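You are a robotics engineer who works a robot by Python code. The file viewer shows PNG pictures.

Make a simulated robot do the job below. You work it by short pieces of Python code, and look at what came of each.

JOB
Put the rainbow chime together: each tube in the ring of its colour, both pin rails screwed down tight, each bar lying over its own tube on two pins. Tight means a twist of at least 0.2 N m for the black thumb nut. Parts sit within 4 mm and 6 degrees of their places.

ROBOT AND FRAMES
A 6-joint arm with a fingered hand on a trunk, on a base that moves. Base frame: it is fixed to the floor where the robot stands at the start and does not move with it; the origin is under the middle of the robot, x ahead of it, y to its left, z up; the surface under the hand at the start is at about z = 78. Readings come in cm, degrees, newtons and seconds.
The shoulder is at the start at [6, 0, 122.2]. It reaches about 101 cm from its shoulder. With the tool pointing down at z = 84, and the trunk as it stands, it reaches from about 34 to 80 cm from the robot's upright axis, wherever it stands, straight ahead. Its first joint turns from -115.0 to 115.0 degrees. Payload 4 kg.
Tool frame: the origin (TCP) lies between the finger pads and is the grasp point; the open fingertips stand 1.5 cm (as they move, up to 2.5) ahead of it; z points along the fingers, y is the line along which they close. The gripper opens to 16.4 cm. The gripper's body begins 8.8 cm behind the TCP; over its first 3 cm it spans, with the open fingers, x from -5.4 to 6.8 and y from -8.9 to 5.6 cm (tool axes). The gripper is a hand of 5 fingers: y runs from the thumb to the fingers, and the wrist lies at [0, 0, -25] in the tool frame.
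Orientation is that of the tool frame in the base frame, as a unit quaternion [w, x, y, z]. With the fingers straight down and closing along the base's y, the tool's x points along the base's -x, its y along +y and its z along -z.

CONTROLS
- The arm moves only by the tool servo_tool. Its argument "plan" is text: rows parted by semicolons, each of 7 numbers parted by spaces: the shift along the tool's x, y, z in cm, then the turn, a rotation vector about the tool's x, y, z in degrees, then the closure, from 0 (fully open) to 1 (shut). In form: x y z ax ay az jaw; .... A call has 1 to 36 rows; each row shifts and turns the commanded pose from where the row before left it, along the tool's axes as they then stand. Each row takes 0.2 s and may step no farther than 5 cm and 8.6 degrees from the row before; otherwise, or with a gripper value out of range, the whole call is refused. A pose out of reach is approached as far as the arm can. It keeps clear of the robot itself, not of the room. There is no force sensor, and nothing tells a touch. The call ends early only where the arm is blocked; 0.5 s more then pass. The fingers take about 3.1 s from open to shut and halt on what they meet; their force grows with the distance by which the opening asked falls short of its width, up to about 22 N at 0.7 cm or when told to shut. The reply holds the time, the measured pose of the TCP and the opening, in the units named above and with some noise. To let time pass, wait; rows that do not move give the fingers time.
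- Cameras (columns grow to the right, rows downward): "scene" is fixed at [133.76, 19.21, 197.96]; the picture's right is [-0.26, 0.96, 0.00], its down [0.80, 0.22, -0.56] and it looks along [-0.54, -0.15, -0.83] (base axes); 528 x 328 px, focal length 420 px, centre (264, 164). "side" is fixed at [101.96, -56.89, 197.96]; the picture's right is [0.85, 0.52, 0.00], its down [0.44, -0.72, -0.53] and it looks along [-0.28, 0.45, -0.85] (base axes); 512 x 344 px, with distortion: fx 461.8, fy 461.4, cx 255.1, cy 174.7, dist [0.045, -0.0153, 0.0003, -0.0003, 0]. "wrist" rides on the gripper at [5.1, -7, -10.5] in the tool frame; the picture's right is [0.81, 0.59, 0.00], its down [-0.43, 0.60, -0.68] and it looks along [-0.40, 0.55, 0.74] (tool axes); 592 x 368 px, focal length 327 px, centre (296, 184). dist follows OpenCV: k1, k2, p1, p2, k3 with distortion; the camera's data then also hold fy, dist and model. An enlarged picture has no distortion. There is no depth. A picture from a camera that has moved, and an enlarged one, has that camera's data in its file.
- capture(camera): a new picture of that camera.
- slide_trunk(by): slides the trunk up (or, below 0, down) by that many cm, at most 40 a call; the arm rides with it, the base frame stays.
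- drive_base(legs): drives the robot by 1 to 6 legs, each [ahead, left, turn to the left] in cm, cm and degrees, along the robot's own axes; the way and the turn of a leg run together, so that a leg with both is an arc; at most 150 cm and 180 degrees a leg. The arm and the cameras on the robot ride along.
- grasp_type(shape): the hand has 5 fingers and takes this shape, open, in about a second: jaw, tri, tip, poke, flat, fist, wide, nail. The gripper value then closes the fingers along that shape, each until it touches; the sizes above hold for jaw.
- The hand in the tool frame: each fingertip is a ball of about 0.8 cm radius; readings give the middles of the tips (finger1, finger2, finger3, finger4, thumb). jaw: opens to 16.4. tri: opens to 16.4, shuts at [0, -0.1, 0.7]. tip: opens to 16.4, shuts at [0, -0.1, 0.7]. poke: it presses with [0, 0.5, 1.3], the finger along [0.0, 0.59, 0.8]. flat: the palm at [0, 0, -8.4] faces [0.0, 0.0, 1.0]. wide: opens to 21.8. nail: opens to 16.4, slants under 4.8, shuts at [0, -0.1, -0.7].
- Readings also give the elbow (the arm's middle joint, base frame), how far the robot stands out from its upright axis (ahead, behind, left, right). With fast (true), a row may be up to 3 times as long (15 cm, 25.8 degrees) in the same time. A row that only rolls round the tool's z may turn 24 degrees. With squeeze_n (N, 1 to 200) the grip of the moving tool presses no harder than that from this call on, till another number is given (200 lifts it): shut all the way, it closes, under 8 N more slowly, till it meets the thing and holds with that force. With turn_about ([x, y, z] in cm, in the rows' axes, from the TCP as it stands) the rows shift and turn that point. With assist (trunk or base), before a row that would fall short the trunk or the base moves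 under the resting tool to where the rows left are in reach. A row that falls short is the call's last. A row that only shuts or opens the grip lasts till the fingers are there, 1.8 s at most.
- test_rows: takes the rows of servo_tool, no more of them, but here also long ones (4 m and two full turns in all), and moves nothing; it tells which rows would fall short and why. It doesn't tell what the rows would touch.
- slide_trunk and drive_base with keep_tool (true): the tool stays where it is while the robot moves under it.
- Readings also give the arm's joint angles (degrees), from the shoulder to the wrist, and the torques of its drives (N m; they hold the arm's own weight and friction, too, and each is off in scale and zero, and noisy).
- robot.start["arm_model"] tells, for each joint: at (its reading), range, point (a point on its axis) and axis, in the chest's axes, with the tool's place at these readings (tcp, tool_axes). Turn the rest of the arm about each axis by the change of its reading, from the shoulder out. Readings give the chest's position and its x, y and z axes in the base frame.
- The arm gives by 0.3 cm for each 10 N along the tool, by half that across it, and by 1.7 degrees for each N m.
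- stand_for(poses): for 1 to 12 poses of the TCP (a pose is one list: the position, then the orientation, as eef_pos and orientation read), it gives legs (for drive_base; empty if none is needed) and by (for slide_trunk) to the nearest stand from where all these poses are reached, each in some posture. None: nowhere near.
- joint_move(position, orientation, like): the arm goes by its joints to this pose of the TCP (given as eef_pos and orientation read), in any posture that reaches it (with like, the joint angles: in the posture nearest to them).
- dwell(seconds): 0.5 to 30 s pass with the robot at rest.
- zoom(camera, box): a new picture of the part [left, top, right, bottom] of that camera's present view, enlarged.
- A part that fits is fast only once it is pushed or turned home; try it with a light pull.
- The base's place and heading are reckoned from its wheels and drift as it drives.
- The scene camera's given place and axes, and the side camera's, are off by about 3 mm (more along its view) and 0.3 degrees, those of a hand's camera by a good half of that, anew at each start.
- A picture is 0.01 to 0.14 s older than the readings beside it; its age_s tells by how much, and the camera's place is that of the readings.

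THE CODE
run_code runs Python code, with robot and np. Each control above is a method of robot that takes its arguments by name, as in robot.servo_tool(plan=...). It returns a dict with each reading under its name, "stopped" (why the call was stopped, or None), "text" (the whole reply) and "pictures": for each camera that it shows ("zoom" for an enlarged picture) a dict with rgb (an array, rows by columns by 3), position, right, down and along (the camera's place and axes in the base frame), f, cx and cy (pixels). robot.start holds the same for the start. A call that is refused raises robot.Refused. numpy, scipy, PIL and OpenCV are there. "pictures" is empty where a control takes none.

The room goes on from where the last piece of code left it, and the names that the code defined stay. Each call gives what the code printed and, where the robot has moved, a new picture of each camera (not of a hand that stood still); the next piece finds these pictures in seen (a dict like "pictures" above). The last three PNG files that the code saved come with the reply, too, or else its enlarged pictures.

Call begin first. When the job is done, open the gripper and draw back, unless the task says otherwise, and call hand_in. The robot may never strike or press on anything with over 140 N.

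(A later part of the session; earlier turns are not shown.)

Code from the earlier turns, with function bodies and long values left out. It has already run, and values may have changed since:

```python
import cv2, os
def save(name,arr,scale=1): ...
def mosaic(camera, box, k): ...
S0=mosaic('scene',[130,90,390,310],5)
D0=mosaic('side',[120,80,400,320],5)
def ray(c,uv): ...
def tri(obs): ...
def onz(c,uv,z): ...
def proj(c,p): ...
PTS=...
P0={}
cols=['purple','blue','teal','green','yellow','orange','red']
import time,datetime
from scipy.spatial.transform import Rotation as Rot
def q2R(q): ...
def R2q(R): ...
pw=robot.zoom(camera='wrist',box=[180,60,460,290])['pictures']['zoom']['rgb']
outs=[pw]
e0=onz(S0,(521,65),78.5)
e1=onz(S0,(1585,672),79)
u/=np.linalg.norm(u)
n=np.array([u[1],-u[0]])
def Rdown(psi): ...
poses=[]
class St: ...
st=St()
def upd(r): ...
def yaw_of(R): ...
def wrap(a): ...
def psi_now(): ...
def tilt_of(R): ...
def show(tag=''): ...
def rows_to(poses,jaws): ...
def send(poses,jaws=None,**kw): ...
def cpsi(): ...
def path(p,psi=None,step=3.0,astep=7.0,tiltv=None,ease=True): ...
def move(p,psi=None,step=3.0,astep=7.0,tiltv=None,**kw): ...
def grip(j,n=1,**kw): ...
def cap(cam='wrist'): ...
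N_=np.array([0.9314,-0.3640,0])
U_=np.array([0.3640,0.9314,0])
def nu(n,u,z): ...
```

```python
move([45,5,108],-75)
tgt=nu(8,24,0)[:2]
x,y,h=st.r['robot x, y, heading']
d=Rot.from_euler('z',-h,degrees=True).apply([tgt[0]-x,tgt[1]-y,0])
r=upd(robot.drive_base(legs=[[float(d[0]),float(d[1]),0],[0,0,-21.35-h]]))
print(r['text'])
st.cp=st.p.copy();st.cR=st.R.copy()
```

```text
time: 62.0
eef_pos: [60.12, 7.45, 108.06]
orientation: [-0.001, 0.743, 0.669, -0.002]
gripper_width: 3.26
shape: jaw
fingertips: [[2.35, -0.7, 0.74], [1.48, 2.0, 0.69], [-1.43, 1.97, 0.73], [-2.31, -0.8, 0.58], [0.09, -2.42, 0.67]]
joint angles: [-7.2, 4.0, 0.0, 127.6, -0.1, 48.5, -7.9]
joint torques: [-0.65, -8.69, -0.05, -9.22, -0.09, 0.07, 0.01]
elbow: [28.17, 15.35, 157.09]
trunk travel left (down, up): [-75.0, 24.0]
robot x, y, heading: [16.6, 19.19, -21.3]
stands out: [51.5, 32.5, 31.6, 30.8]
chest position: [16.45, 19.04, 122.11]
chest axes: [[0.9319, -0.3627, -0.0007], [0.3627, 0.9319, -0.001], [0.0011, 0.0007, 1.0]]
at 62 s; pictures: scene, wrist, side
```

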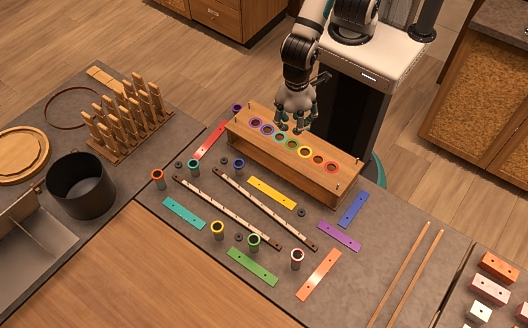

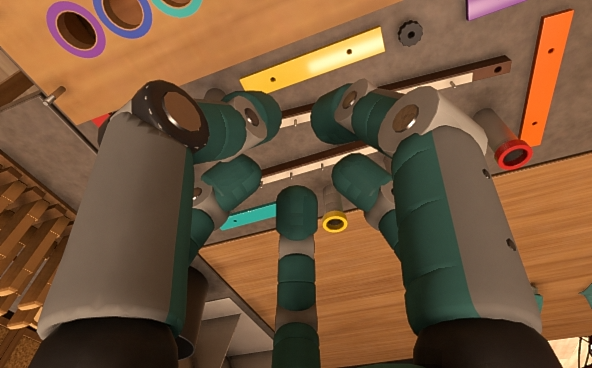

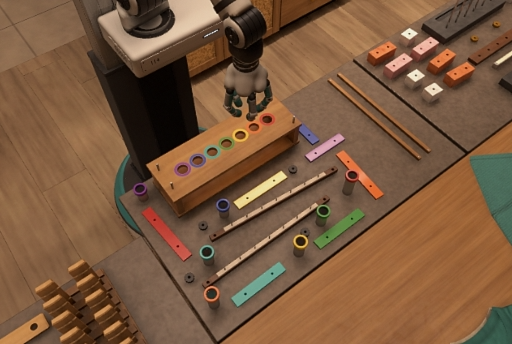

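```python
def test(p,psi):
    R=st.cR;d=R.T@(np.array(p)-st.cp);dpsi=psi-cpsi()
    r=robot.test_rows(plan='%.3f %.3f %.3f 0 0 %.3f %.2f'%(*d,-dpsi,st.jaw))
    return r['text'].replace('\n',' | ')
T={'green':(92.6,4.3,78),'green_up':(92.6,4.3,96),'teal':(81.5,-21.4,78),'orangetube':(74.3,-31.9,85),'orangetube_up':(74.3,-31.9,100),'orangebar':(89.8,23.6,78),'nearrail':tuple(nu(42.6,25.6,89)),'nearrail_up':tuple(nu(42.6,25.6,98)),'ring':(53.5,6.6,90),'ring_up':(53.5,6.6,102),'ptube':(39,-16.7,82)}
for k,p in T.items():
    print(k,test(p,-111))
print(test(nu(42.6,25.6,89),-291+0),test(nu(42.6,25.6,89),-270),test(nu(42.6,25.6,89),40))
```

```text
green every row is in reach | fingertips at the last pose, as now bent (base frame): [[92.7, 6.7, 77.4], [94.9, 4.9, 77.4], [93.9, 2.2, 77.4], [91.0, 2.4, 77.5], [90.3, 5.1, 77.4]]
green_up every row is in reach | fingertips at the last pose, as now bent (base frame): [[92.7, 6.6, 95.4], [94.9, 4.9, 95.4], [93.8, 2.2, 95.4], [90.9, 2.4, 95.5], [90.2, 5.1, 95.4]]
teal every row is in reach | fingertips at the last pose, as now bent (base frame): [[81.5, -19.0, 77.4], [83.8, -20.7, 77.4], [82.7, -23.4, 77.4], [79.8, -23.3, 77.5], [79.1, -20.5, 77.4]]
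orangetube every row is in reach | fingertips at the last pose, as now bent (base frame): [[74.3, -29.5, 84.3], [76.5, -31.2, 84.3], [75.5, -33.9, 84.3], [72.6, -33.8, 84.4], [71.9, -31.0, 84.3]]
orangetube_up every row is in reach | fingertips at the last pose, as now bent (base frame): [[74.3, -29.5, 99.3], [76.5, -31.2, 99.3], [75.5, -33.9, 99.3], [72.5, -33.8, 99.4], [71.9, -31.0, 99.3]]
orangebar every row is in reach | fingertips at the last pose, as now bent (base frame): [[89.9, 26.0, 77.4], [92.2, 24.3, 77.4], [91.1, 21.5, 77.4], [88.2, 21.7, 77.5], [87.5, 24.4, 77.4]]
nearrail every row is in reach | fingertips at the last pose, as now bent (base frame): [[49.1, 10.8, 88.3], [51.3, 9.1, 88.3], [50.3, 6.4, 88.3], [47.3, 6.5, 88.4], [46.7, 9.3, 88.3]]
nearrail_up would fall short: row 1 (row 1: joint 3 at its end (1 is at the shoulder); short by 1.6 cm and 2.0 degrees; the last pose is in reach with the trunk moved by -10.0 cm; with assist the robot looks for a place from which the rows are in reach) | fingertips at the last pose, as now bent (base frame): [[49.1, 10.8, 97.3], [51.3, 9.1, 97.3], [50.2, 6.4, 97.3], [47.3, 6.5, 97.4], [46.6, 9.2, 97.3]]
ring every row is in reach | fingertips at the last pose, as now bent (base frame): [[53.6, 9.0, 89.3], [55.8, 7.3, 89.3], [54.8, 4.6, 89.3], [51.8, 4.8, 89.4], [51.2, 7.5, 89.3]]
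ring_up every row is in reach | fingertips at the last pose, as now bent (base frame): [[53.5, 9.0, 101.3], [55.8, 7.3, 101.3], [54.7, 4.6, 101.3], [51.8, 4.8, 101.4], [51.1, 7.5, 101.3]]
ptube every row is in reach | fingertips at the last pose, as now bent (base frame): [[39.0, -14.2, 81.3], [41.3, -15.9, 81.3], [40.2, -18.6, 81.3], [37.3, -18.5, 81.4], [36.6, -15.8, 81.3]]
every row is in reach | fingertips at the last pose, as now bent (base frame): [[48.7, 6.0, 88.3], [46.5, 7.7, 88.3], [47.5, 10.4, 88.3], [50.5, 10.2, 88.4], [51.1, 7.5, 88.3]] every row is in reach | fingertips at the last pose, as now bent (base frame): [[49.6, 6.1, 88.3], [46.9, 6.9, 88.3], [46.9, 9.8, 88.3], [49.7, 10.7, 88.4], [51.3, 8.4, 88.3]] every row is in reach | fingertips at the last pose, as now bent (base frame): [[47.6, 6.4, 88.3], [46.5, 9.0, 88.3], [48.7, 10.8, 88.3], [51.2, 9.2, 88.4], [50.4, 6.5, 88.3]]
at 62 s; pictures: scene, wrist, side
```

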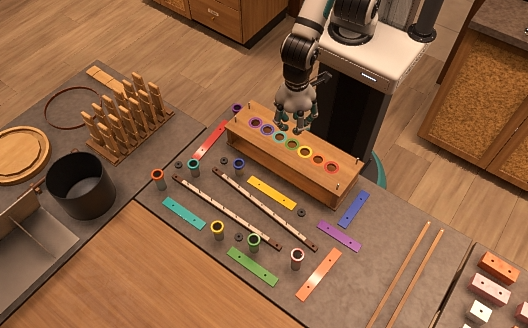

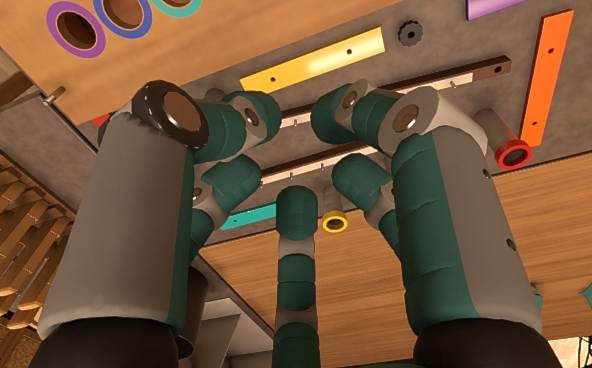

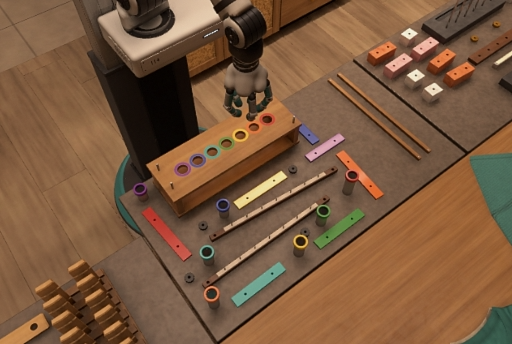

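```python
SZ={'wrist':(592,368),'scene':(528,328),'side':(512,344)}
def mosaic(camera,box=None,k=3):
    W,H=SZ[camera]
    if box is None: box=[0,0,W,H]
    w=W/k;h=H/k
    ov=0.97
    nx=max(1,int(np.ceil((box[2]-box[0]-w)/(w*ov)-0.1))+1); ny=max(1,int(np.ceil((box[3]-box[1]-h)/(h*ov)-0.1))+1)
    ls=np.linspace(box[0],box[2]-w,nx) if nx>1 else [(box[0]+box[2]-w)/2]
    ts=np.linspace(box[1],box[3]-h,ny) if ny>1 else [(box[1]+box[3]-h)/2]
    tiles=[]
    for t in ts:
        for l in ls:
            l=float(np.clip(l,0,W-w));t=float(np.clip(t,0,H-h))
            tiles.append(robot.zoom(camera=camera,box=[l,t,l+w,t+h])['pictures']['zoom'])
    f=tiles[0]['f']
    x0=min(-p['cx']*f/p['f'] for p in tiles); y0=min(-p['cy']*f/p['f'] for p in tiles)
    x1=max((W-p['cx'])*f/p['f'] for p in tiles); y1=max((H-p['cy'])*f/p['f'] for p in tiles)
    out=np.zeros((int(y1-y0),int(x1-x0),3),np.uint8)
    for p in tiles:
        s=f/p['f']
        M=np.array([[s,0,(0.5-p['cx'])*s-x0-0.5],[0,s,(0.5-p['cy'])*s-y0-0.5]])
        wi=cv2.warpAffine(p['rgb'],M,(out.shape[1],out.shape[0]),flags=cv2.INTER_LINEAR,borderMode=cv2.BORDER_REPLICATE)
        m=cv2.warpAffine(np.ones((H,W),np.uint8),M,(out.shape[1],out.shape[0]),flags=cv2.INTER_NEAREST)
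        out[m>0]=wi[m>0]
    d=dict(tiles[0]); d.update(rgb=out,f=f,cx=-x0,cy=-y0,name=camera)
    for a in('position','right','down','along'): d[a]=np.mean([p[a] for p in tiles],0)
    d['tp']=st.p.copy();d['tR']=st.R.copy()
    return d
grip(0.0)
VW=[]
t0=time.time()
for (n_,u_,z_,ps) in [(50,25,100,-75),(48,14,99,14),(66,10,98,14),(64,25,98,-75),(66,42,98,-165),(48,38,99,-165),(56,25,100,-255),(76,25,98,-255)]:
    move(nu(n_,u_,z_),ps);upd(robot.dwell(seconds=0.5));show()
    VW.append(mosaic('wrist'))
print(time.time()-t0)
save('a.png',np.vstack([np.hstack([cv2.resize(v['rgb'],(592,368),interpolation=cv2.INTER_AREA) for v in VW[i:i+2]]) for i in(0,2,4,6)]))
save('b.png',VW[6]['rgb'])
```

```text
t 66.7 p [ 55.48   5.16 100.01] cmd [ 55.67   5.08 100.  ] psi -75.21 tilt 0.32 w 16.34 stop None
 t 70.6 p [49.6  -4.48 98.96] cmd [49.8  -4.43 99.  ] psi 13.89 tilt 0.11 w 16.34 stop None
 t 73.5 p [ 64.82 -14.69  97.96] cmd [ 65.11 -14.71  98.  ] psi 13.89 tilt 0.11 w 16.34 stop None
 t 77.4 p [68.61 -0.06 98.11] cmd [68.71 -0.01 98.  ] psi -75.21 tilt 0.11 w 16.34 stop None
 t 81.2 p [76.6  15.1  98.11] cmd [76.76 15.09 98.  ] psi -165.29 tilt 0.26 w 16.34 stop None
 t 83.8 p [58.61 18.12 99.  ] cmd [58.54 17.92 99.  ] psi -165.18 tilt 0.23 w 16.34 stop None
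 t 87.7 p [ 61.2    2.91 100.04] cmd [ 61.26   2.9  100.  ] psi -254.89 tilt 0.00 w 16.34 stop None
 t 90.5 p [79.6  -4.4  98.17] cmd [79.89 -4.38 98.  ] psi -254.89 tilt 0.00 w 16.34 stop None
99.31777119636536
at 90 s; pictures: scene, wrist, side, a.png, b.png
```

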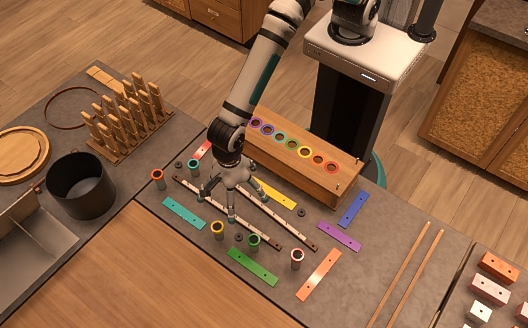

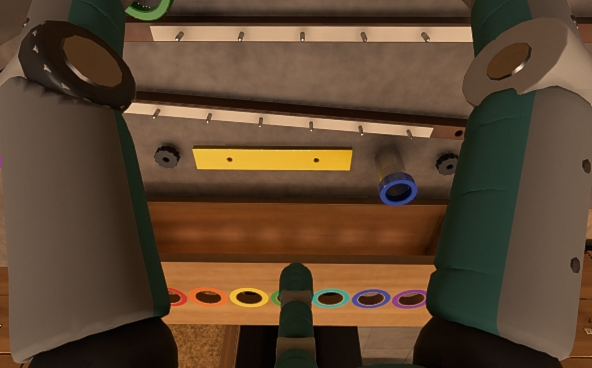

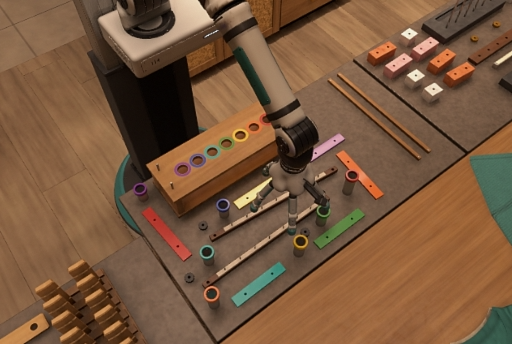

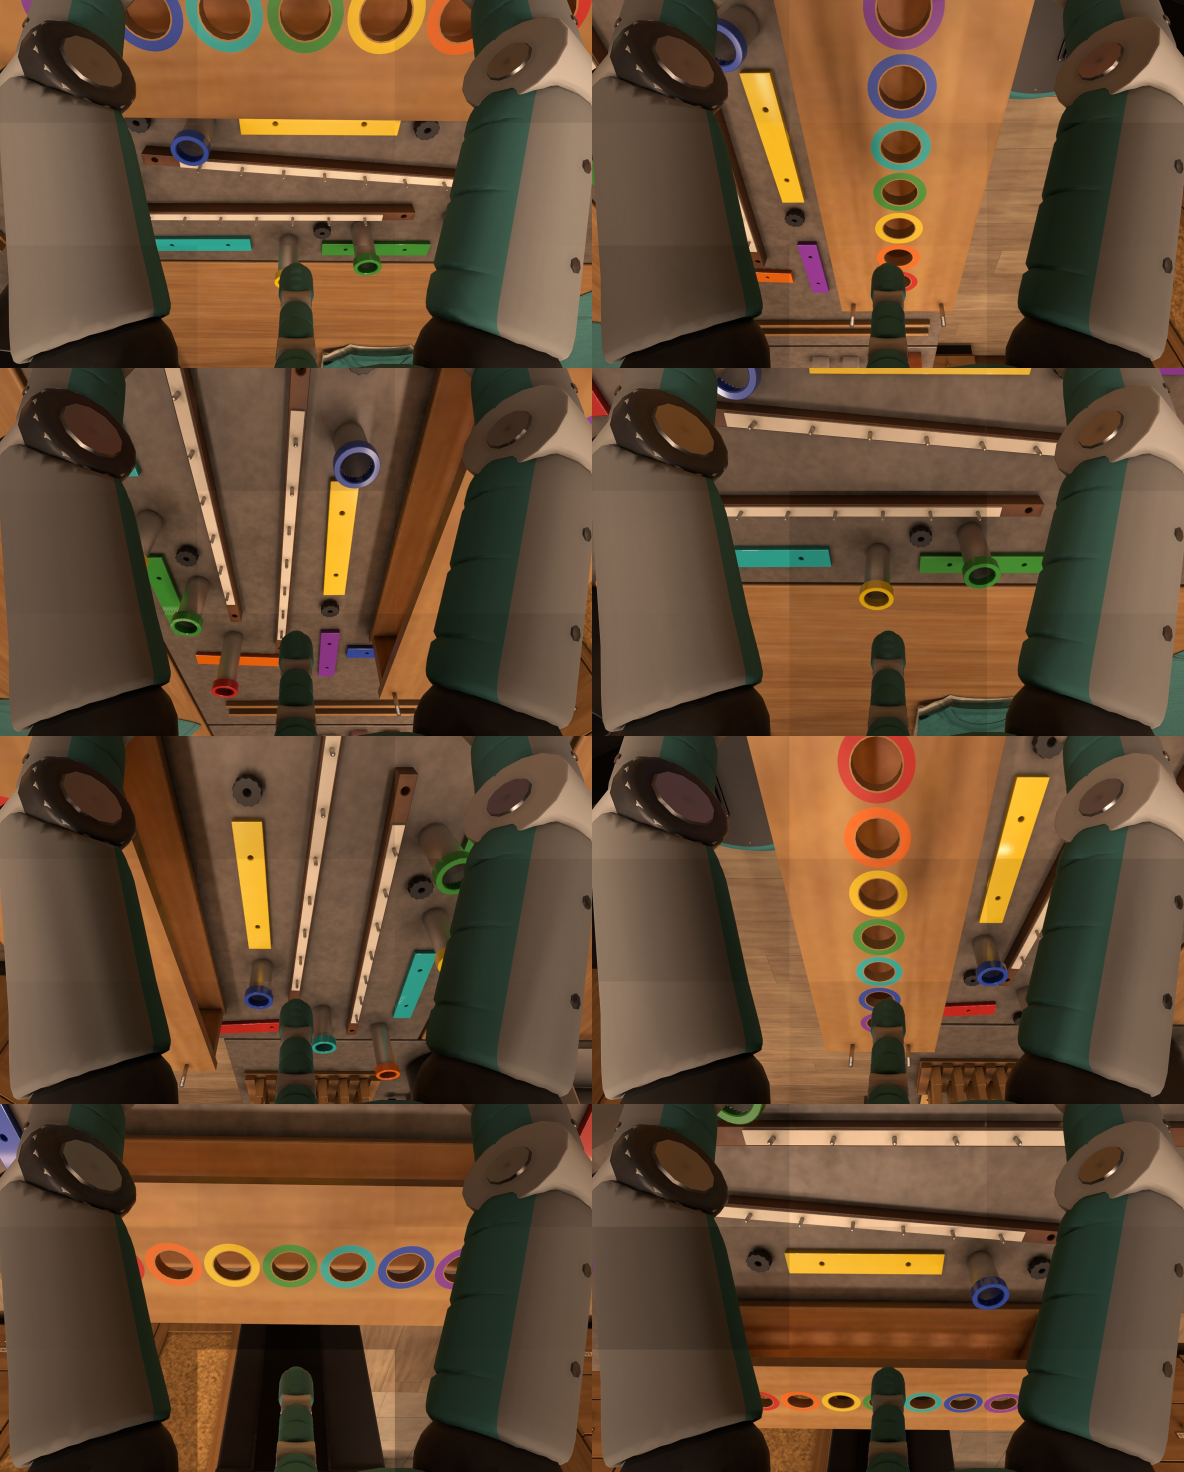

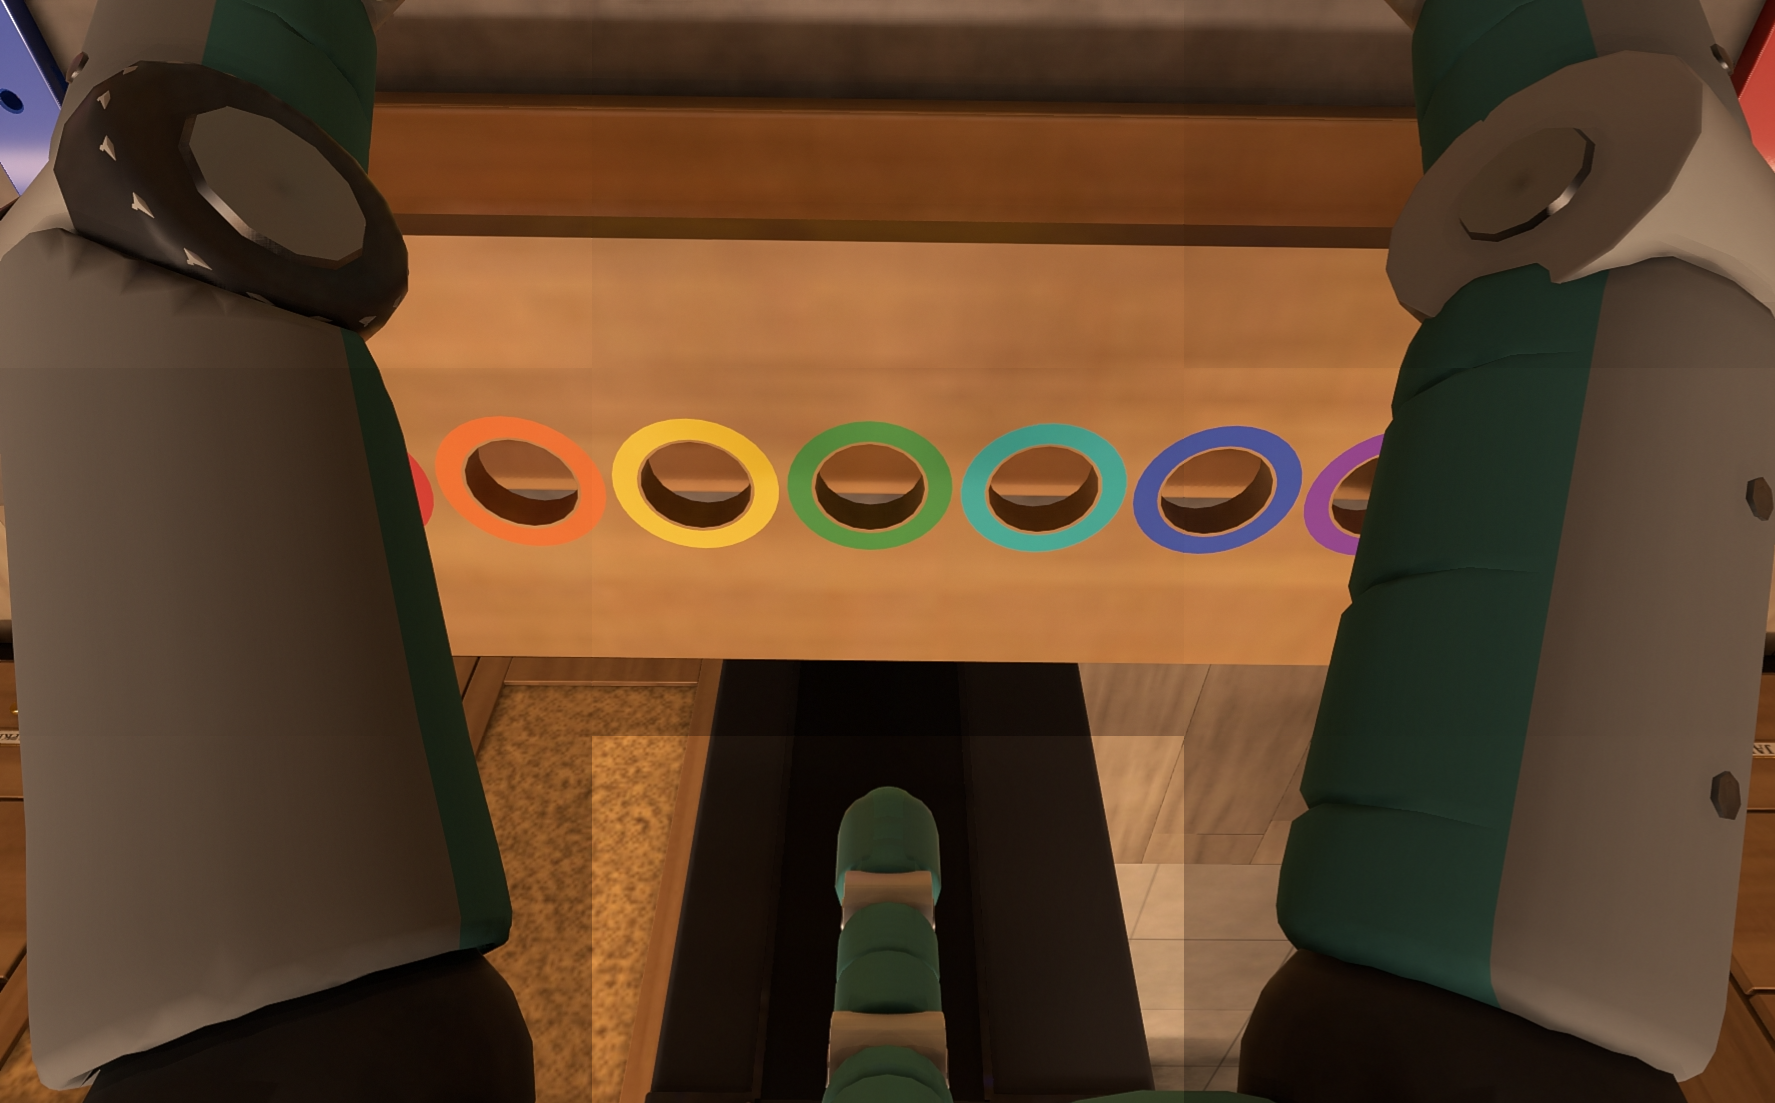

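```python
from scipy.optimize import least_squares
from scipy import ndimage as ndi
S0['name']='scene';D0['name']='side'
def rect(c,ctr,half,res=0.02,ax=None):
    n=int(2*half/res)+1; g=(np.arange(n)-(n-1)/2)*res
    X,Y=np.meshgrid(g,-g)
    ex,ey=(np.array([1.,0,0]),np.array([0,1.,0])) if ax is None else ax
    P=np.asarray(ctr)+X[...,None]*ex+Y[...,None]*ey
    uv=proj(c,P)-0.5
    return cv2.remap(c['rgb'],uv[...,0].astype(np.float32),uv[...,1].astype(np.float32),cv2.INTER_LINEAR)
def find_circle(img,r,res,search,rtol=0.15,dark=False,arc=None):
    # img: top view; r in cm; gives offset (cm), radius, inlier share, rms
    f=cv2.GaussianBlur(img.astype(np.float32),(0,0),1.2); f=np.log(f+12)
    n=img.shape[0];c0=(n-1)/2;rp=r/res
    gx=cv2.Sobel(f,cv2.CV_32F,1,0)/8;gy=cv2.Sobel(f,cv2.CV_32F,0,1)/8
    th=np.linspace(0,2*np.pi,72,endpoint=False);cs,sn=np.cos(th),np.sin(th)
    best=(-1,)
    s=int(search/res);stp=max(1,int(rp/12))
    gxx,gyy=np.meshgrid(np.arange(-s,s+1,stp),np.arange(-s,s+1,stp))
    gxb=cv2.GaussianBlur(gx,(0,0),stp);gyb=cv2.GaussianBlur(gy,(0,0),stp)
    for rr in rp*np.array([1-rtol/2,1,1+rtol/2]):
        xs=np.clip(np.round(c0+gxx[...,None]+rr*cs).astype(int),0,n-1);ys=np.clip(np.round(c0+gyy[...,None]+rr*sn).astype(int),0,n-1)
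        g=gxb[ys,xs]*cs[:,None]+gyb[ys,xs]*sn[:,None]
        g=np.maximum(g.sum(-1),0) if dark else np.linalg.norm(g,axis=-1)
        sc=np.sqrt(g).mean(-1)
        i=np.unravel_index(sc.argmax(),sc.shape)
        if sc[i]>best[0]: best=(sc[i],c0+gxx[i],c0+gyy[i],rr)
    _,x,y,rr=best
    for it in range(3):
        w=max(2.5,rp*rtol*(1 if it==0 else 0.7));ds=np.linspace(-w,w,31)
        xs=(x+(rr+ds[None])*cs[:,None]).astype(np.float32);ys=(y+(rr+ds[None])*sn[:,None]).astype(np.float32)
        g=cv2.remap(gx,xs,ys,cv2.INTER_LINEAR)*cs[:,None,None]+cv2.remap(gy,xs,ys,cv2.INTER_LINEAR)*sn[:,None,None]
        fv=cv2.remap(f,xs,ys,cv2.INTER_LINEAR);g=g*np.exp(fv)
        g=np.maximum(g.sum(-1),0) if dark else np.linalg.norm(g,axis=-1)
        k=g.argmax(1);ok=(k>0)&(k<30)
        if ok.sum()<8: return np.zeros(2),r,0,9
        px=x+(rr+ds[k])*cs;py=y+(rr+ds[k])*sn
        sol=least_squares(lambda v:np.hypot(px[ok]-v[0],py[ok]-v[1])-v[2],[x,y,rr],loss='cauchy',f_scale=0.7)
        x,y,rr=sol.x
    e=np.abs(sol.fun)*res;inl=e<max(0.03,0.02*r)
    return np.array([(x-c0)*res,-(y-c0)*res]),rr*res,inl.sum()/72,np.sqrt(np.mean(e[inl]**2)) if inl.any() else 9
def detect(c,p,r,search=0.8,dark=False,rtol=0.15,res=None,axes=None):
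    if res is None: res=0.02 if r>0.8 else 0.015
    half=r*1.25+search
    img=rect(c,p,half,res,axes)
    off,rr,q,rms=find_circle(img,r,res,search,rtol,dark)
    n=img.shape[0];c0=(n-1)/2
    th=img.copy();cv2.circle(th,(int((c0+off[0]/res)*16),int((c0-off[1]/res)*16)),int(rr/res*16),(255,255,255) if q>0.7 else (255,0,0),1,cv2.LINE_AA,4)
    ex,ey=(np.array([1.,0,0]),np.array([0,1.,0])) if axes is None else axes
    pw=np.asarray(p)+off[0]*ex+off[1]*ey
    return dict(p=pw,uv=proj(c,pw),r=rr,q=q,rms=rms,th=th)
def sheet(ths,labels=None,s=110,cols=12):
    rows=int(np.ceil(len(ths)/cols));out=np.zeros((rows*s,min(cols,len(ths))*s,3),np.uint8)
    for i,t in enumerate(ths):
        t=cv2.resize(t,(s,s),interpolation=cv2.INTER_AREA).copy()
        if labels: cv2.putText(t,labels[i],(1,11),0,0.36,(255,255,255),1,cv2.LINE_AA)
        out[i//cols*s:(i//cols+1)*s,i%cols*s:(i%cols+1)*s]=t
    return out
FE={k:(2.35,False,0.06) for k in P0 if k.startswith('ring')}
FE.update({k:(0.35,True,0.25) for k in P0 if k.startswith('b_')})
FE.update({k:(0.39,True,0.25) for k in P0 if k.startswith('rail')})
ths=[];lb=[];OBS=[]
for vi,c in enumerate([S0,D0]+VW):
    for k,(r_,dk,rt) in FE.items():
        p=P0[k].copy()
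        if vi>=2: p[2]-=0.7
        if (p-c['position'])@c['along']<3: continue
        uv=proj(c,p);H,W=c['rgb'].shape[:2]
        if not(20<uv[0]<W-20 and 10<uv[1]<H-10): continue
        if vi>=2 and (np.linalg.norm(p-c['position'])>45 or not 330<uv[0]<1450): continue
        d=detect(c,p,r_,0.4 if vi<2 else 1.6,dk,rt)
        if d['q']>0.55:
            OBS.append((vi,k,d));ths.append(d['th']);lb.append('%d %s %.2f'%(vi,k[:7],d['r']))
save('a.png',sheet(ths,lb));print(len(OBS))
for vi,k,d in OBS:
    if vi>=2: print(vi,k,d['p']-P0[k],round(d['r'],3),round(d['q'],2))
```

```text
84
2 b_yellow0 [ 0.2  -0.21 -0.7 ] 0.298 0.94
2 b_yellow1 [ 0.07 -0.04 -0.7 ] 0.297 0.96
2 railA_R [ 0.2 -0.4 -0.7] 0.372 1.0
3 ring_blue [-0.19  0.44 -0.7 ] 2.421 1.0
3 ring_teal [-0.15  0.56 -0.7 ] 2.42 1.0
3 ring_green [-0.15  0.62 -0.7 ] 2.409 1.0
3 ring_yellow [-0.17  0.66 -0.7 ] 2.411 1.0
3 b_yellow0 [ 0.03  0.35 -0.7 ] 0.298 0.94
3 b_yellow1 [-0.09  0.42 -0.7 ] 0.29 1.0
4 b_yellow0 [-0.33  0.52 -0.7 ] 0.297 1.0
4 b_yellow1 [-0.39  0.54 -0.7 ] 0.291 1.0
5 b_teal1 [ 0.43 -0.6  -0.7 ] 0.293 1.0
5 b_green0 [ 0.52 -0.24 -0.7 ] 0.295 1.0
5 railB_L [ 0.24 -0.06 -0.7 ] 0.378 1.0
6 b_yellow0 [-0.51 -0.78 -0.7 ] 0.293 1.0
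6 b_yellow1 [-0.47 -0.51 -0.7 ] 0.296 1.0
6 b_green0 [-1.08  1.42 -0.7 ] 0.328 0.6
6 railB_L [-0.25 -0.51 -0.7 ] 0.38 0.94
7 ring_blue [-0.82 -0.95 -0.7 ] 2.417 0.81
7 ring_teal [-0.78 -0.81 -0.7 ] 2.421 1.0
7 ring_green [-0.73 -0.6  -0.7 ] 2.412 1.0
7 ring_yellow [-0.7  -0.41 -0.7 ] 2.412 1.0
7 ring_orange [-0.67 -0.35 -0.7 ] 2.414 1.0
7 ring_red [-0.68 -0.17 -0.7 ] 2.393 0.72
7 b_yellow0 [-0.38 -0.74 -0.7 ] 0.296 1.0
7 b_yellow1 [-0.45 -0.42 -0.7 ] 0.295 1.0
8 ring_blue [-1.15 -0.09 -0.7 ] 2.428 1.0
8 ring_teal [-1.09  0.05 -0.7 ] 2.426 1.0
8 ring_green [-1.01  0.16 -0.7 ] 2.414 1.0
9 ring_blue [-1.73  0.05 -0.7 ] 2.426 1.0
9 ring_teal [-1.63  0.18 -0.7 ] 2.424 0.86
9 ring_orange [-1.25  0.39 -0.7 ] 2.411 1.0
9 ring_red [-1.04  0.28 -0.7 ] 2.368 0.67
9 b_yellow0 [-1.02 -0.05 -0.7 ] 0.297 1.0
9 b_yellow1 [-0.89  0.05 -0.7 ] 0.293 1.0
9 railA_R [-1.09 -0.31 -0.7 ] 0.378 0.96
at 90 s; pictures: a.png
```

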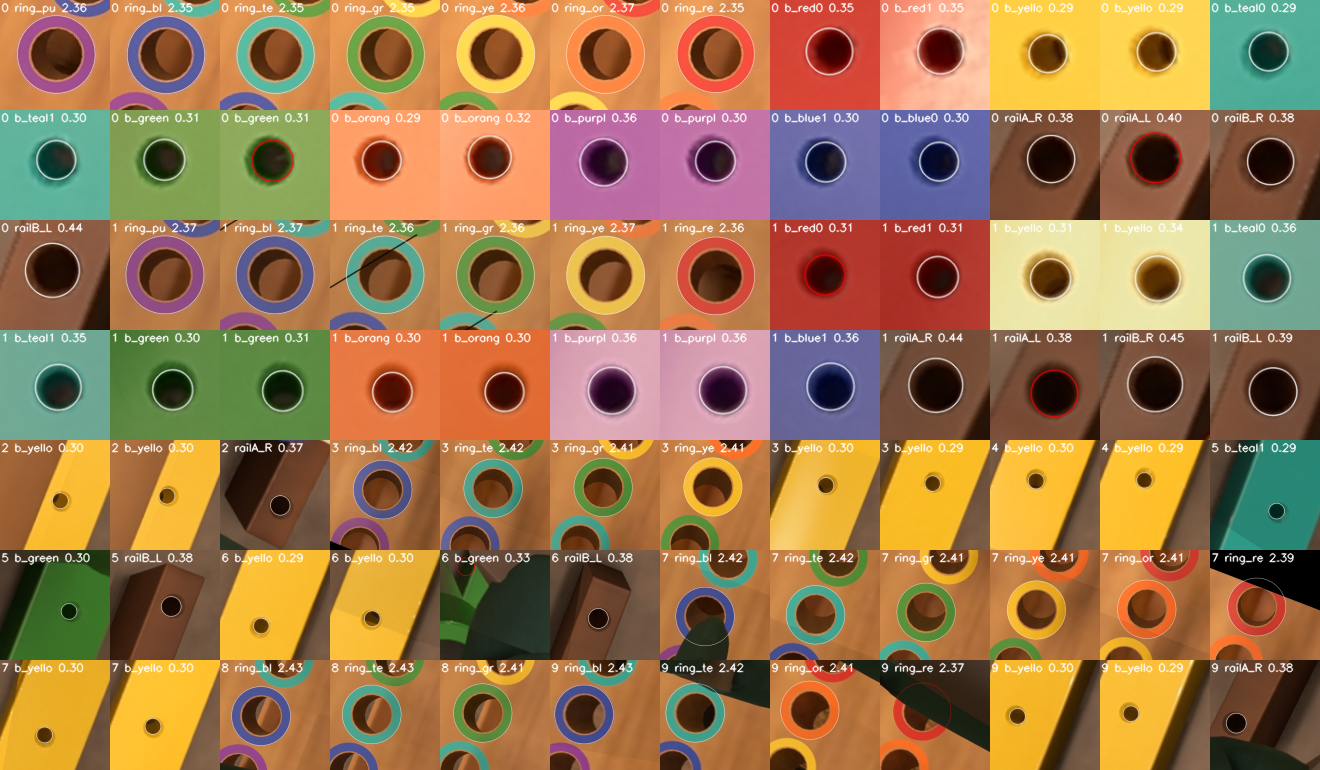

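```python
CAL={'scene':np.zeros(6),'side':np.zeros(6),'wrist':np.zeros(6)}
def corr(c,cal=None):
    v=(CAL if cal is None else cal)[c['name']]
    A=np.stack([c['right'],c['down'],c['along']],1)
    Uu,_,Vt=np.linalg.svd(A);A=Uu@Vt
    B=A@Rot.from_rotvec(v[3:],degrees=True).as_matrix()
    d=dict(c);d.update(position=c['position']+A@v[:3],right=B[:,0],down=B[:,1],along=B[:,2]);return d
CAMS=[S0,D0]+VW
OB=[(vi,k,d['uv']) for vi,k,d in OBS if d['q']>0.75 and not(vi==6 and k=='b_green0')]
keys=sorted(set(k for _,k,_ in OB))
def grp(k): return 0 if k.startswith('ring') else 1 if k.startswith('b_') else 2
def unpack(x):
    cal={'scene':x[0:6],'side':x[6:12],'wrist':x[12:18]}
    zs=x[18:21]
    pts={k:np.array([*x[21+2*i:23+2*i],zs[grp(k)]]) for i,k in enumerate(keys)}
    return cal,pts
def res_(x,verbose=False):
    cal,pts=unpack(x);cs=[corr(c,cal) for c in CAMS];out=[]
    for vi,k,uv in OB:
        c=cs[vi];e=(proj(c,pts[k])-uv)/c['f']*np.linalg.norm(pts[k]-c['position'])
        if verbose: print(vi,k,e)
        out+=list(e/0.04)
    out+=list(x[0:3]/1.0)+list(x[3:6]/0.6)+list(x[6:9]/1.0)+list(x[9:12]/0.6)+list(x[12:15]/0.25)+list(x[15:18]/0.2)
    return np.array(out)
x0=np.r_[np.zeros(18),88.5,78.7,79.7,np.concatenate([P0[k][:2] for k in keys])]
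sol=least_squares(res_,x0,loss='soft_l1')
res_(sol.x,True)
cal,P1=unpack(sol.x);print(cal,sol.x[18:21])
for a,b in zip(cols[:-1],cols[1:]): print(np.linalg.norm(P1['ring_'+a]-P1['ring_'+b]))
print(np.linalg.norm(P1['railA_R']-P1['railA_L']) if 'railA_L' in P1 else None,np.linalg.norm(P1['railB_R']-P1['railB_L']))
```

```text
0 ring_purple [0. 0.]
0 ring_blue [ 0. -0.]
0 ring_teal [-0.01 -0.  ]
0 ring_green [-0.01  0.  ]
0 ring_yellow [-0.    0.01]
0 ring_orange [ 0.01 -0.02]
0 ring_red [-0.    0.01]
0 b_red0 [0. 0.]
0 b_red1 [-0.01  0.02]
0 b_yellow0 [ 0. -0.]
0 b_yellow1 [ 0.01 -0.  ]
0 b_teal0 [ 0.01 -0.01]
0 b_orange0 [-0.01 -0.01]
0 b_purple0 [0.01 0.02]
0 b_purple1 [ 0.01 -0.01]
0 b_blue1 [ 0.01 -0.02]
0 b_blue0 [ 0. -0.]
0 railB_R [ 0.01 -0.02]
0 railB_L [-0.02  0.02]
1 ring_purple [-0.  0.]
1 ring_blue [-0.  0.]
1 ring_teal [-0. -0.]
1 ring_green [-0.01  0.  ]
1 ring_yellow [ 0.   -0.01]
1 ring_red [-0.   -0.01]
1 b_red1 [-0.01 -0.02]
1 b_yellow0 [ 0.01 -0.03]
1 b_yellow1 [0.01 0.02]
1 b_teal0 [0.   0.01]
1 b_teal1 [-0.01  0.01]
1 b_green0 [-0.02 -0.01]
1 b_green1 [-0. -0.]
1 b_orange0 [ 0.01 -0.02]
1 b_orange1 [-0. -0.]
1 b_purple0 [-0.02  0.01]
1 b_purple1 [0.01 0.01]
1 b_blue1 [0.01 0.02]
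1 railA_R [ 0.02 -0.  ]
1 railB_R [0.02 0.01]
2 b_yellow0 [-0.07  0.  ]
2 b_yellow1 [-0.04 -0.01]
2 railA_R [-0.06 -0.01]
3 ring_blue [ 0.01 -0.04]
3 ring_teal [ 0.03 -0.03]
3 ring_green [ 0.05 -0.02]
3 ring_yellow [ 0.07 -0.  ]
3 b_yellow0 [ 0.08 -0.01]
3 b_yellow1 [ 0.14 -0.03]
4 b_yellow0 [-0.06 -0.01]
4 b_yellow1 [-0.03 -0.  ]
5 b_teal1 [ 0.01 -0.01]
5 b_green0 [0.01 0.04]
5 railB_L [0.03 0.02]
6 b_yellow0 [-0.04  0.01]
6 b_yellow1 [-0.08  0.01]
6 railB_L [-0.04  0.02]
7 ring_blue [0.08 0.  ]
7 ring_teal [0.07 0.01]
7 ring_green [0.05 0.02]
7 ring_yellow [0.04 0.01]
7 ring_orange [0.01 0.01]
7 b_yellow0 [0.14 0.01]
7 b_yellow1 [0.13 0.  ]
8 ring_blue [-0.07  0.01]
8 ring_teal [-0.06  0.01]
8 ring_green [-0.06  0.01]
9 ring_blue [0.   0.01]
9 ring_teal [-0.  0.]
9 ring_orange [-0.01 -0.01]
9 b_yellow0 [-0.05 -0.01]
9 b_yellow1 [-0.05 -0.  ]
9 railA_R [-0.02 -0.02]
{'scene': array([-0.46, -0.2 , -0.32,  0.01,  0.2 ,  0.29]), 'side': array([ 0.02, -0.2 ,  0.01, -0.09, -0.17,  0.12]), 'wrist': array([ 0.29, -0.22, -0.15, -0.02, -0.58,  0.03])} [88.56 78.87 79.88]
5.001059931982716
4.992836284412086
4.998909899558777
5.011779151737412
4.999304964680647
4.996833119430657
None 41.0181794558276
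at 90 s; pictures: none, as the robot has not moved
```

```python
CAL.update(cal)
def base_cam(name):
    if name=='wrist':
        R=st.R;d=dict(name='wrist',position=st.p+R@np.array([5.09,-7.0,-10.5]),right=R@np.array([0.809,0.588,0]),down=R@np.array([-0.433,0.595,-0.677]),along=R@np.array([-0.398,0.548,0.736]),f=327.2,cx=296,cy=184)
        return d
    d=dict(robot.start['pictures'][name]);d['name']=name;return d
def zoom_at(name,p,k=5):
    c=corr(base_cam(name));uv=proj(c,np.array(p,float));W,H=SZ[name];w=W/k;h=H/k
    l=float(np.clip(uv[0]-w/2,0,W-w));t=float(np.clip(uv[1]-h/2,0,H-h))
    d=dict(robot.zoom(camera=name,box=[l,t,l+w,t+h])['pictures']['zoom']);d['name']=name;d['tp']=st.p.copy();d['tR']=st.R.copy()
    return corr(d)
def gridimg(img,half,res,step=1.0,col=(255,255,255)):
    out=img.copy();n=img.shape[0];c0=(n-1)/2
    for g in np.arange(-np.floor(half/step)*step,half+1e-6,step):
        k=int(round(c0+g/res))
        if 0<=k<n:
            a=0.5 if abs(g)<1e-6 else 0.2
            out[k]=(1-a)*out[k]+a*np.array(col);out[:,k]=(1-a)*out[:,k]+a*np.array(col)
    return out
move([72,2,106],-165)
ims=[]
for sh,j in (('jaw',0.72),('nail',0.76),('nail',0.85)):
    if st.r['shape']!=sh: upd(robot.grasp_type(shape=sh))
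    grip(j);upd(robot.dwell(seconds=0.5));print(st.r['gripper_width'],st.r['fingertips'])
    ctr=st.p+st.R@np.array([0,-4,-5])
    c=zoom_at('scene',ctr,5)
    ims.append(gridimg(rect(c,ctr,8,0.03,(-st.R[:,1],-st.R[:,2])),8,0.03))
save('a.png',np.hstack(ims));save('b.png',c['rgb'],2)
```

```text
4.61 [[2.92, -0.94, 0.64], [1.88, 2.57, 0.61], [-1.8, 2.45, 0.57], [-2.9, -0.86, 0.63], [0.07, -3.09, 0.74]]
3.87 [[11.27, -3.74, -1.08], [1.54, 2.24, -0.66], [-1.69, 2.21, -0.8], [-11.34, -3.63, -1.11], [0.04, -2.78, -0.69]]
2.44 [[11.12, -3.58, -0.86], [1.25, 1.63, -0.67], [-1.14, 1.63, -0.74], [-11.33, -3.69, -1.11], [0.0, -2.06, -0.7]]
at 104 s; pictures: scene, wrist, side, a.png, b.png
```

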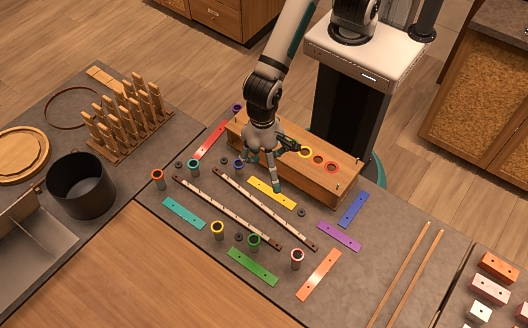

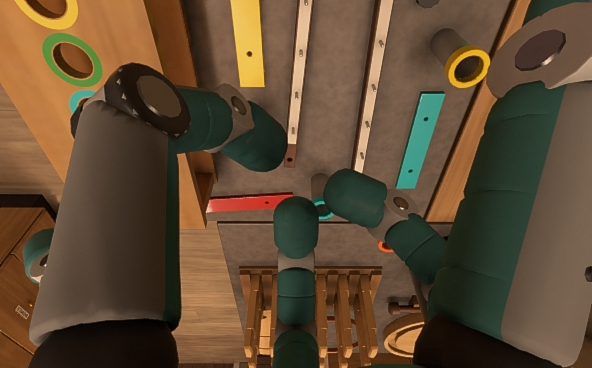

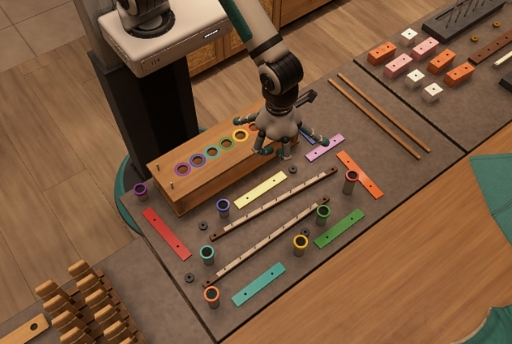

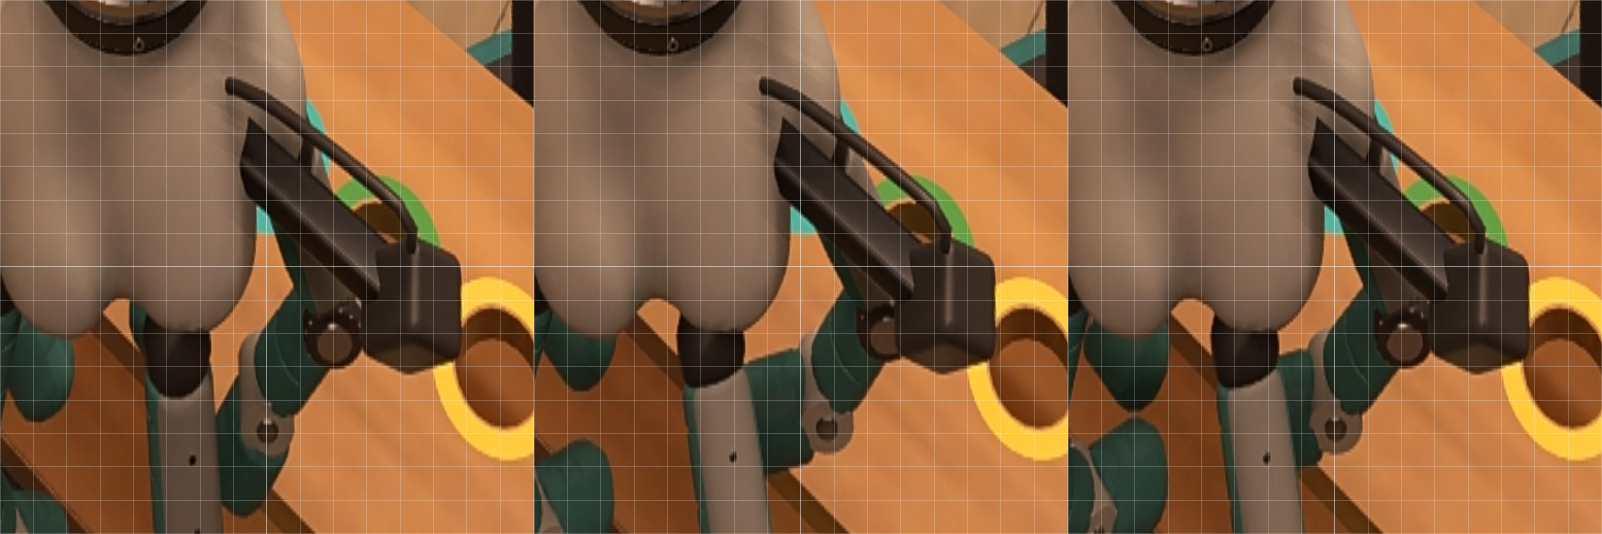

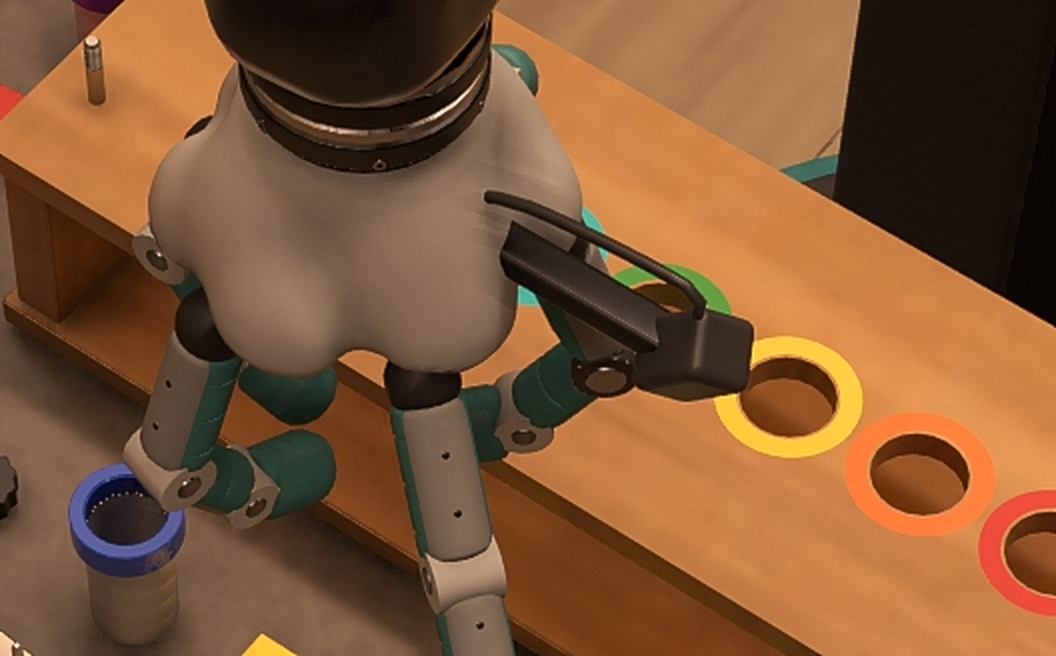

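```python
S0c,D0c=corr(S0),corr(D0);VWc=[corr(v) for v in VW]
def tonu(p): p=np.asarray(p);return np.stack([p@N_,p@U_,p[...,2]],-1)
P={}
for k,(a,b) in PTS.items():
    p,e=tri([(S0c,np.array(a)+.5),(D0c,np.array(b)+.5)]);P[k]=p
P['studb_nearR']=onz(S0c,(597.5,93.5),88.56)
ths=[];lb=[]
for c in cols:
    k='t_'+c;p=P[k]
    for it in range(2):
        ds=[detect(cm,p,1.3,0.25,True,0.15) for cm in (S0c,D0c)]
        p,e=tri([(S0c,ds[0]['uv']),(D0c,ds[1]['uv'])])
    print(k,P[k],p,round(e,3),[(round(d['r'],2),round(d['q'],2)) for d in ds],tonu(p))
    for cm in(S0c,D0c): ths.append(gridimg(rect(cm,p,2.5,0.02),2.5,0.02,0.5))
for k in P1: P[k]=P1[k]
for k in P:
    if k[:2] in('st','nu','b_','ra','ri'): print(k,P[k],tonu(P[k]))
for uv in [(607,48),(472,186),(1048,531),(1171,368)]: print('frame top',tonu(onz(S0c,uv,88.56)))
save('a.png',sheet(ths,None,220,7))
# side views on vertical planes
def sideview(c,p,half,res=0.015,step=0.5):
    d=np.array(p)-c['position'];d[2]=0;d/=np.linalg.norm(d);ex=np.array([d[1],-d[0],0])
    return gridimg(rect(c,p,half,res,(ex,np.array([0,0,1.]))),half,res,step)
ims=[sideview(VWc[3],P['t_yellow']-[0,0,3.5],5,0.02),sideview(VWc[7],P['t_blue']-[0,0,3],5,0.02),sideview(VWc[7],P['nut3'],2.5,0.01)]
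save('b.png',np.hstack(ims))
```

```text
t_purple [ 38.45 -16.74  83.52] [ 38.36 -16.79  83.5 ] 0.002 [(np.float64(1.34), np.float64(0.93)), (np.float64(1.36), np.float64(0.93))] [41.84 -1.68 83.5 ]
t_blue [61.86 -9.01 84.01] [61.84 -9.04 84.17] 0.01 [(np.float64(1.35), np.float64(0.81)), (np.float64(1.41), np.float64(1.0))] [60.88 14.09 84.17]
t_teal [ 66.19 -23.17  84.69] [ 66.17 -23.18  84.78] 0.017 [(np.float64(1.35), np.float64(0.89)), (np.float64(1.41), np.float64(0.81))] [70.07  2.49 84.78]
t_green [86.84  3.12 85.34] [86.88  3.13 85.47] 0.011 [(np.float64(1.41), np.float64(0.97)), (np.float64(1.41), np.float64(0.96))] [79.78 34.54 85.47]
t_yellow [85.89 -8.26 85.81] [85.9  -8.27 85.78] 0.008 [(np.float64(1.35), np.float64(0.96)), (np.float64(1.35), np.float64(1.0))] [83.02 23.56 85.78]
t_orange [ 73.92 -32.08  86.66] [ 73.92 -32.11  86.58] 0.009 [(np.float64(1.35), np.float64(0.9)), (np.float64(1.42), np.float64(0.99))] [80.54 -3.   86.58]
t_red [88.93 16.36 87.36] [88.96 16.4  87.57] 0.011 [(np.float64(1.41), np.float64(1.0)), (np.float64(1.41), np.float64(1.0))] [76.89 47.65 87.57]
ring_purple [47.41 -7.31 88.56] [46.82 10.45 88.56]
ring_blue [49.28 -2.67 88.56] [46.88 15.45 88.56]
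ring_teal [51.15  1.96 88.56] [46.93 20.44 88.56]
ring_green [53.02  6.59 88.56] [46.99 25.44 88.56]
ring_yellow [54.9  11.24 88.56] [47.04 30.45 88.56]
ring_orange [56.75 15.88 88.56] [47.08 35.45 88.56]
ring_red [58.63 20.51 88.56] [47.14 40.45 88.56]
studb_farR [ 48.79 -13.86  88.43] [50.49  4.85 88.43]
studt_farR [ 48.92 -13.79  91.57] [50.59  4.96 91.57]
studb_nearL [55.27 27.94 88.4 ] [41.31 46.14 88.4 ]
studt_nearL [55.33 27.83 91.45] [41.41 46.06 91.45]
studb_farL [66.04 23.56 88.42] [52.94 45.98 88.42]
studt_farL [66.06 23.47 91.45] [52.98 45.91 91.45]
railA_R [ 63.75 -16.51  79.88] [65.38  7.83 79.88]
railA_L [82.1  20.16 79.96] [69.13 48.66 79.96]
railB_R [ 69.75 -28.61  79.88] [75.38 -1.25 79.88]
railB_L [84.65  9.61 79.88] [75.34 39.76 79.88]
nut1 [ 58.97 -15.46  79.52] [60.55  7.06 79.52]
nut2 [ 64.52 -29.92  79.44] [70.98 -4.38 79.44]
nut3 [71.65 14.4  79.62] [61.49 39.49 79.62]
nut4 [84.7  -2.35 79.58] [79.75 28.64 79.58]
b_red0 [ 45.93 -21.11  78.87] [50.46 -2.95 78.87]
b_red1 [ 56.51 -24.26  78.87] [61.47 -2.02 78.87]
b_yellow0 [64.94 -1.29 78.87] [60.96 22.43 78.87]
b_yellow1 [68.62  8.   78.87] [61.   32.43 78.87]
b_teal0 [ 79.61 -25.88  78.87] [83.57  4.87 78.87]
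b_teal1 [ 82.8  -17.48  78.87] [83.48 13.86 78.87]
b_green0 [90.65 -0.36 78.87] [84.56 32.66 78.87]
b_green1 [94.1   8.51 78.87] [84.55 42.18 78.87]
b_orange0 [84.8  25.86 78.87] [69.57 54.96 78.87]
b_orange1 [94.25 21.26 78.87] [80.05 54.11 78.87]
b_purple0 [74.68 23.51 78.87] [61.   49.08 78.87]
b_purple1 [77.66 30.93 78.87] [61.08 57.08 78.87]
b_blue1 [69.65 28.73 78.87] [54.42 52.11 78.87]
studb_nearR [ 41.96 -10.98  88.56] [43.08  5.05 88.56]
b_blue0 [61.8  31.93 78.87] [45.94 52.24 78.87]
frame top [39.34  3.03 88.56]
frame top [54.52  3.25 88.56]
frame top [54.56 47.75 88.56]
frame top [39.82 47.98 88.56]
at 104 s; pictures: a.png, b.png
```

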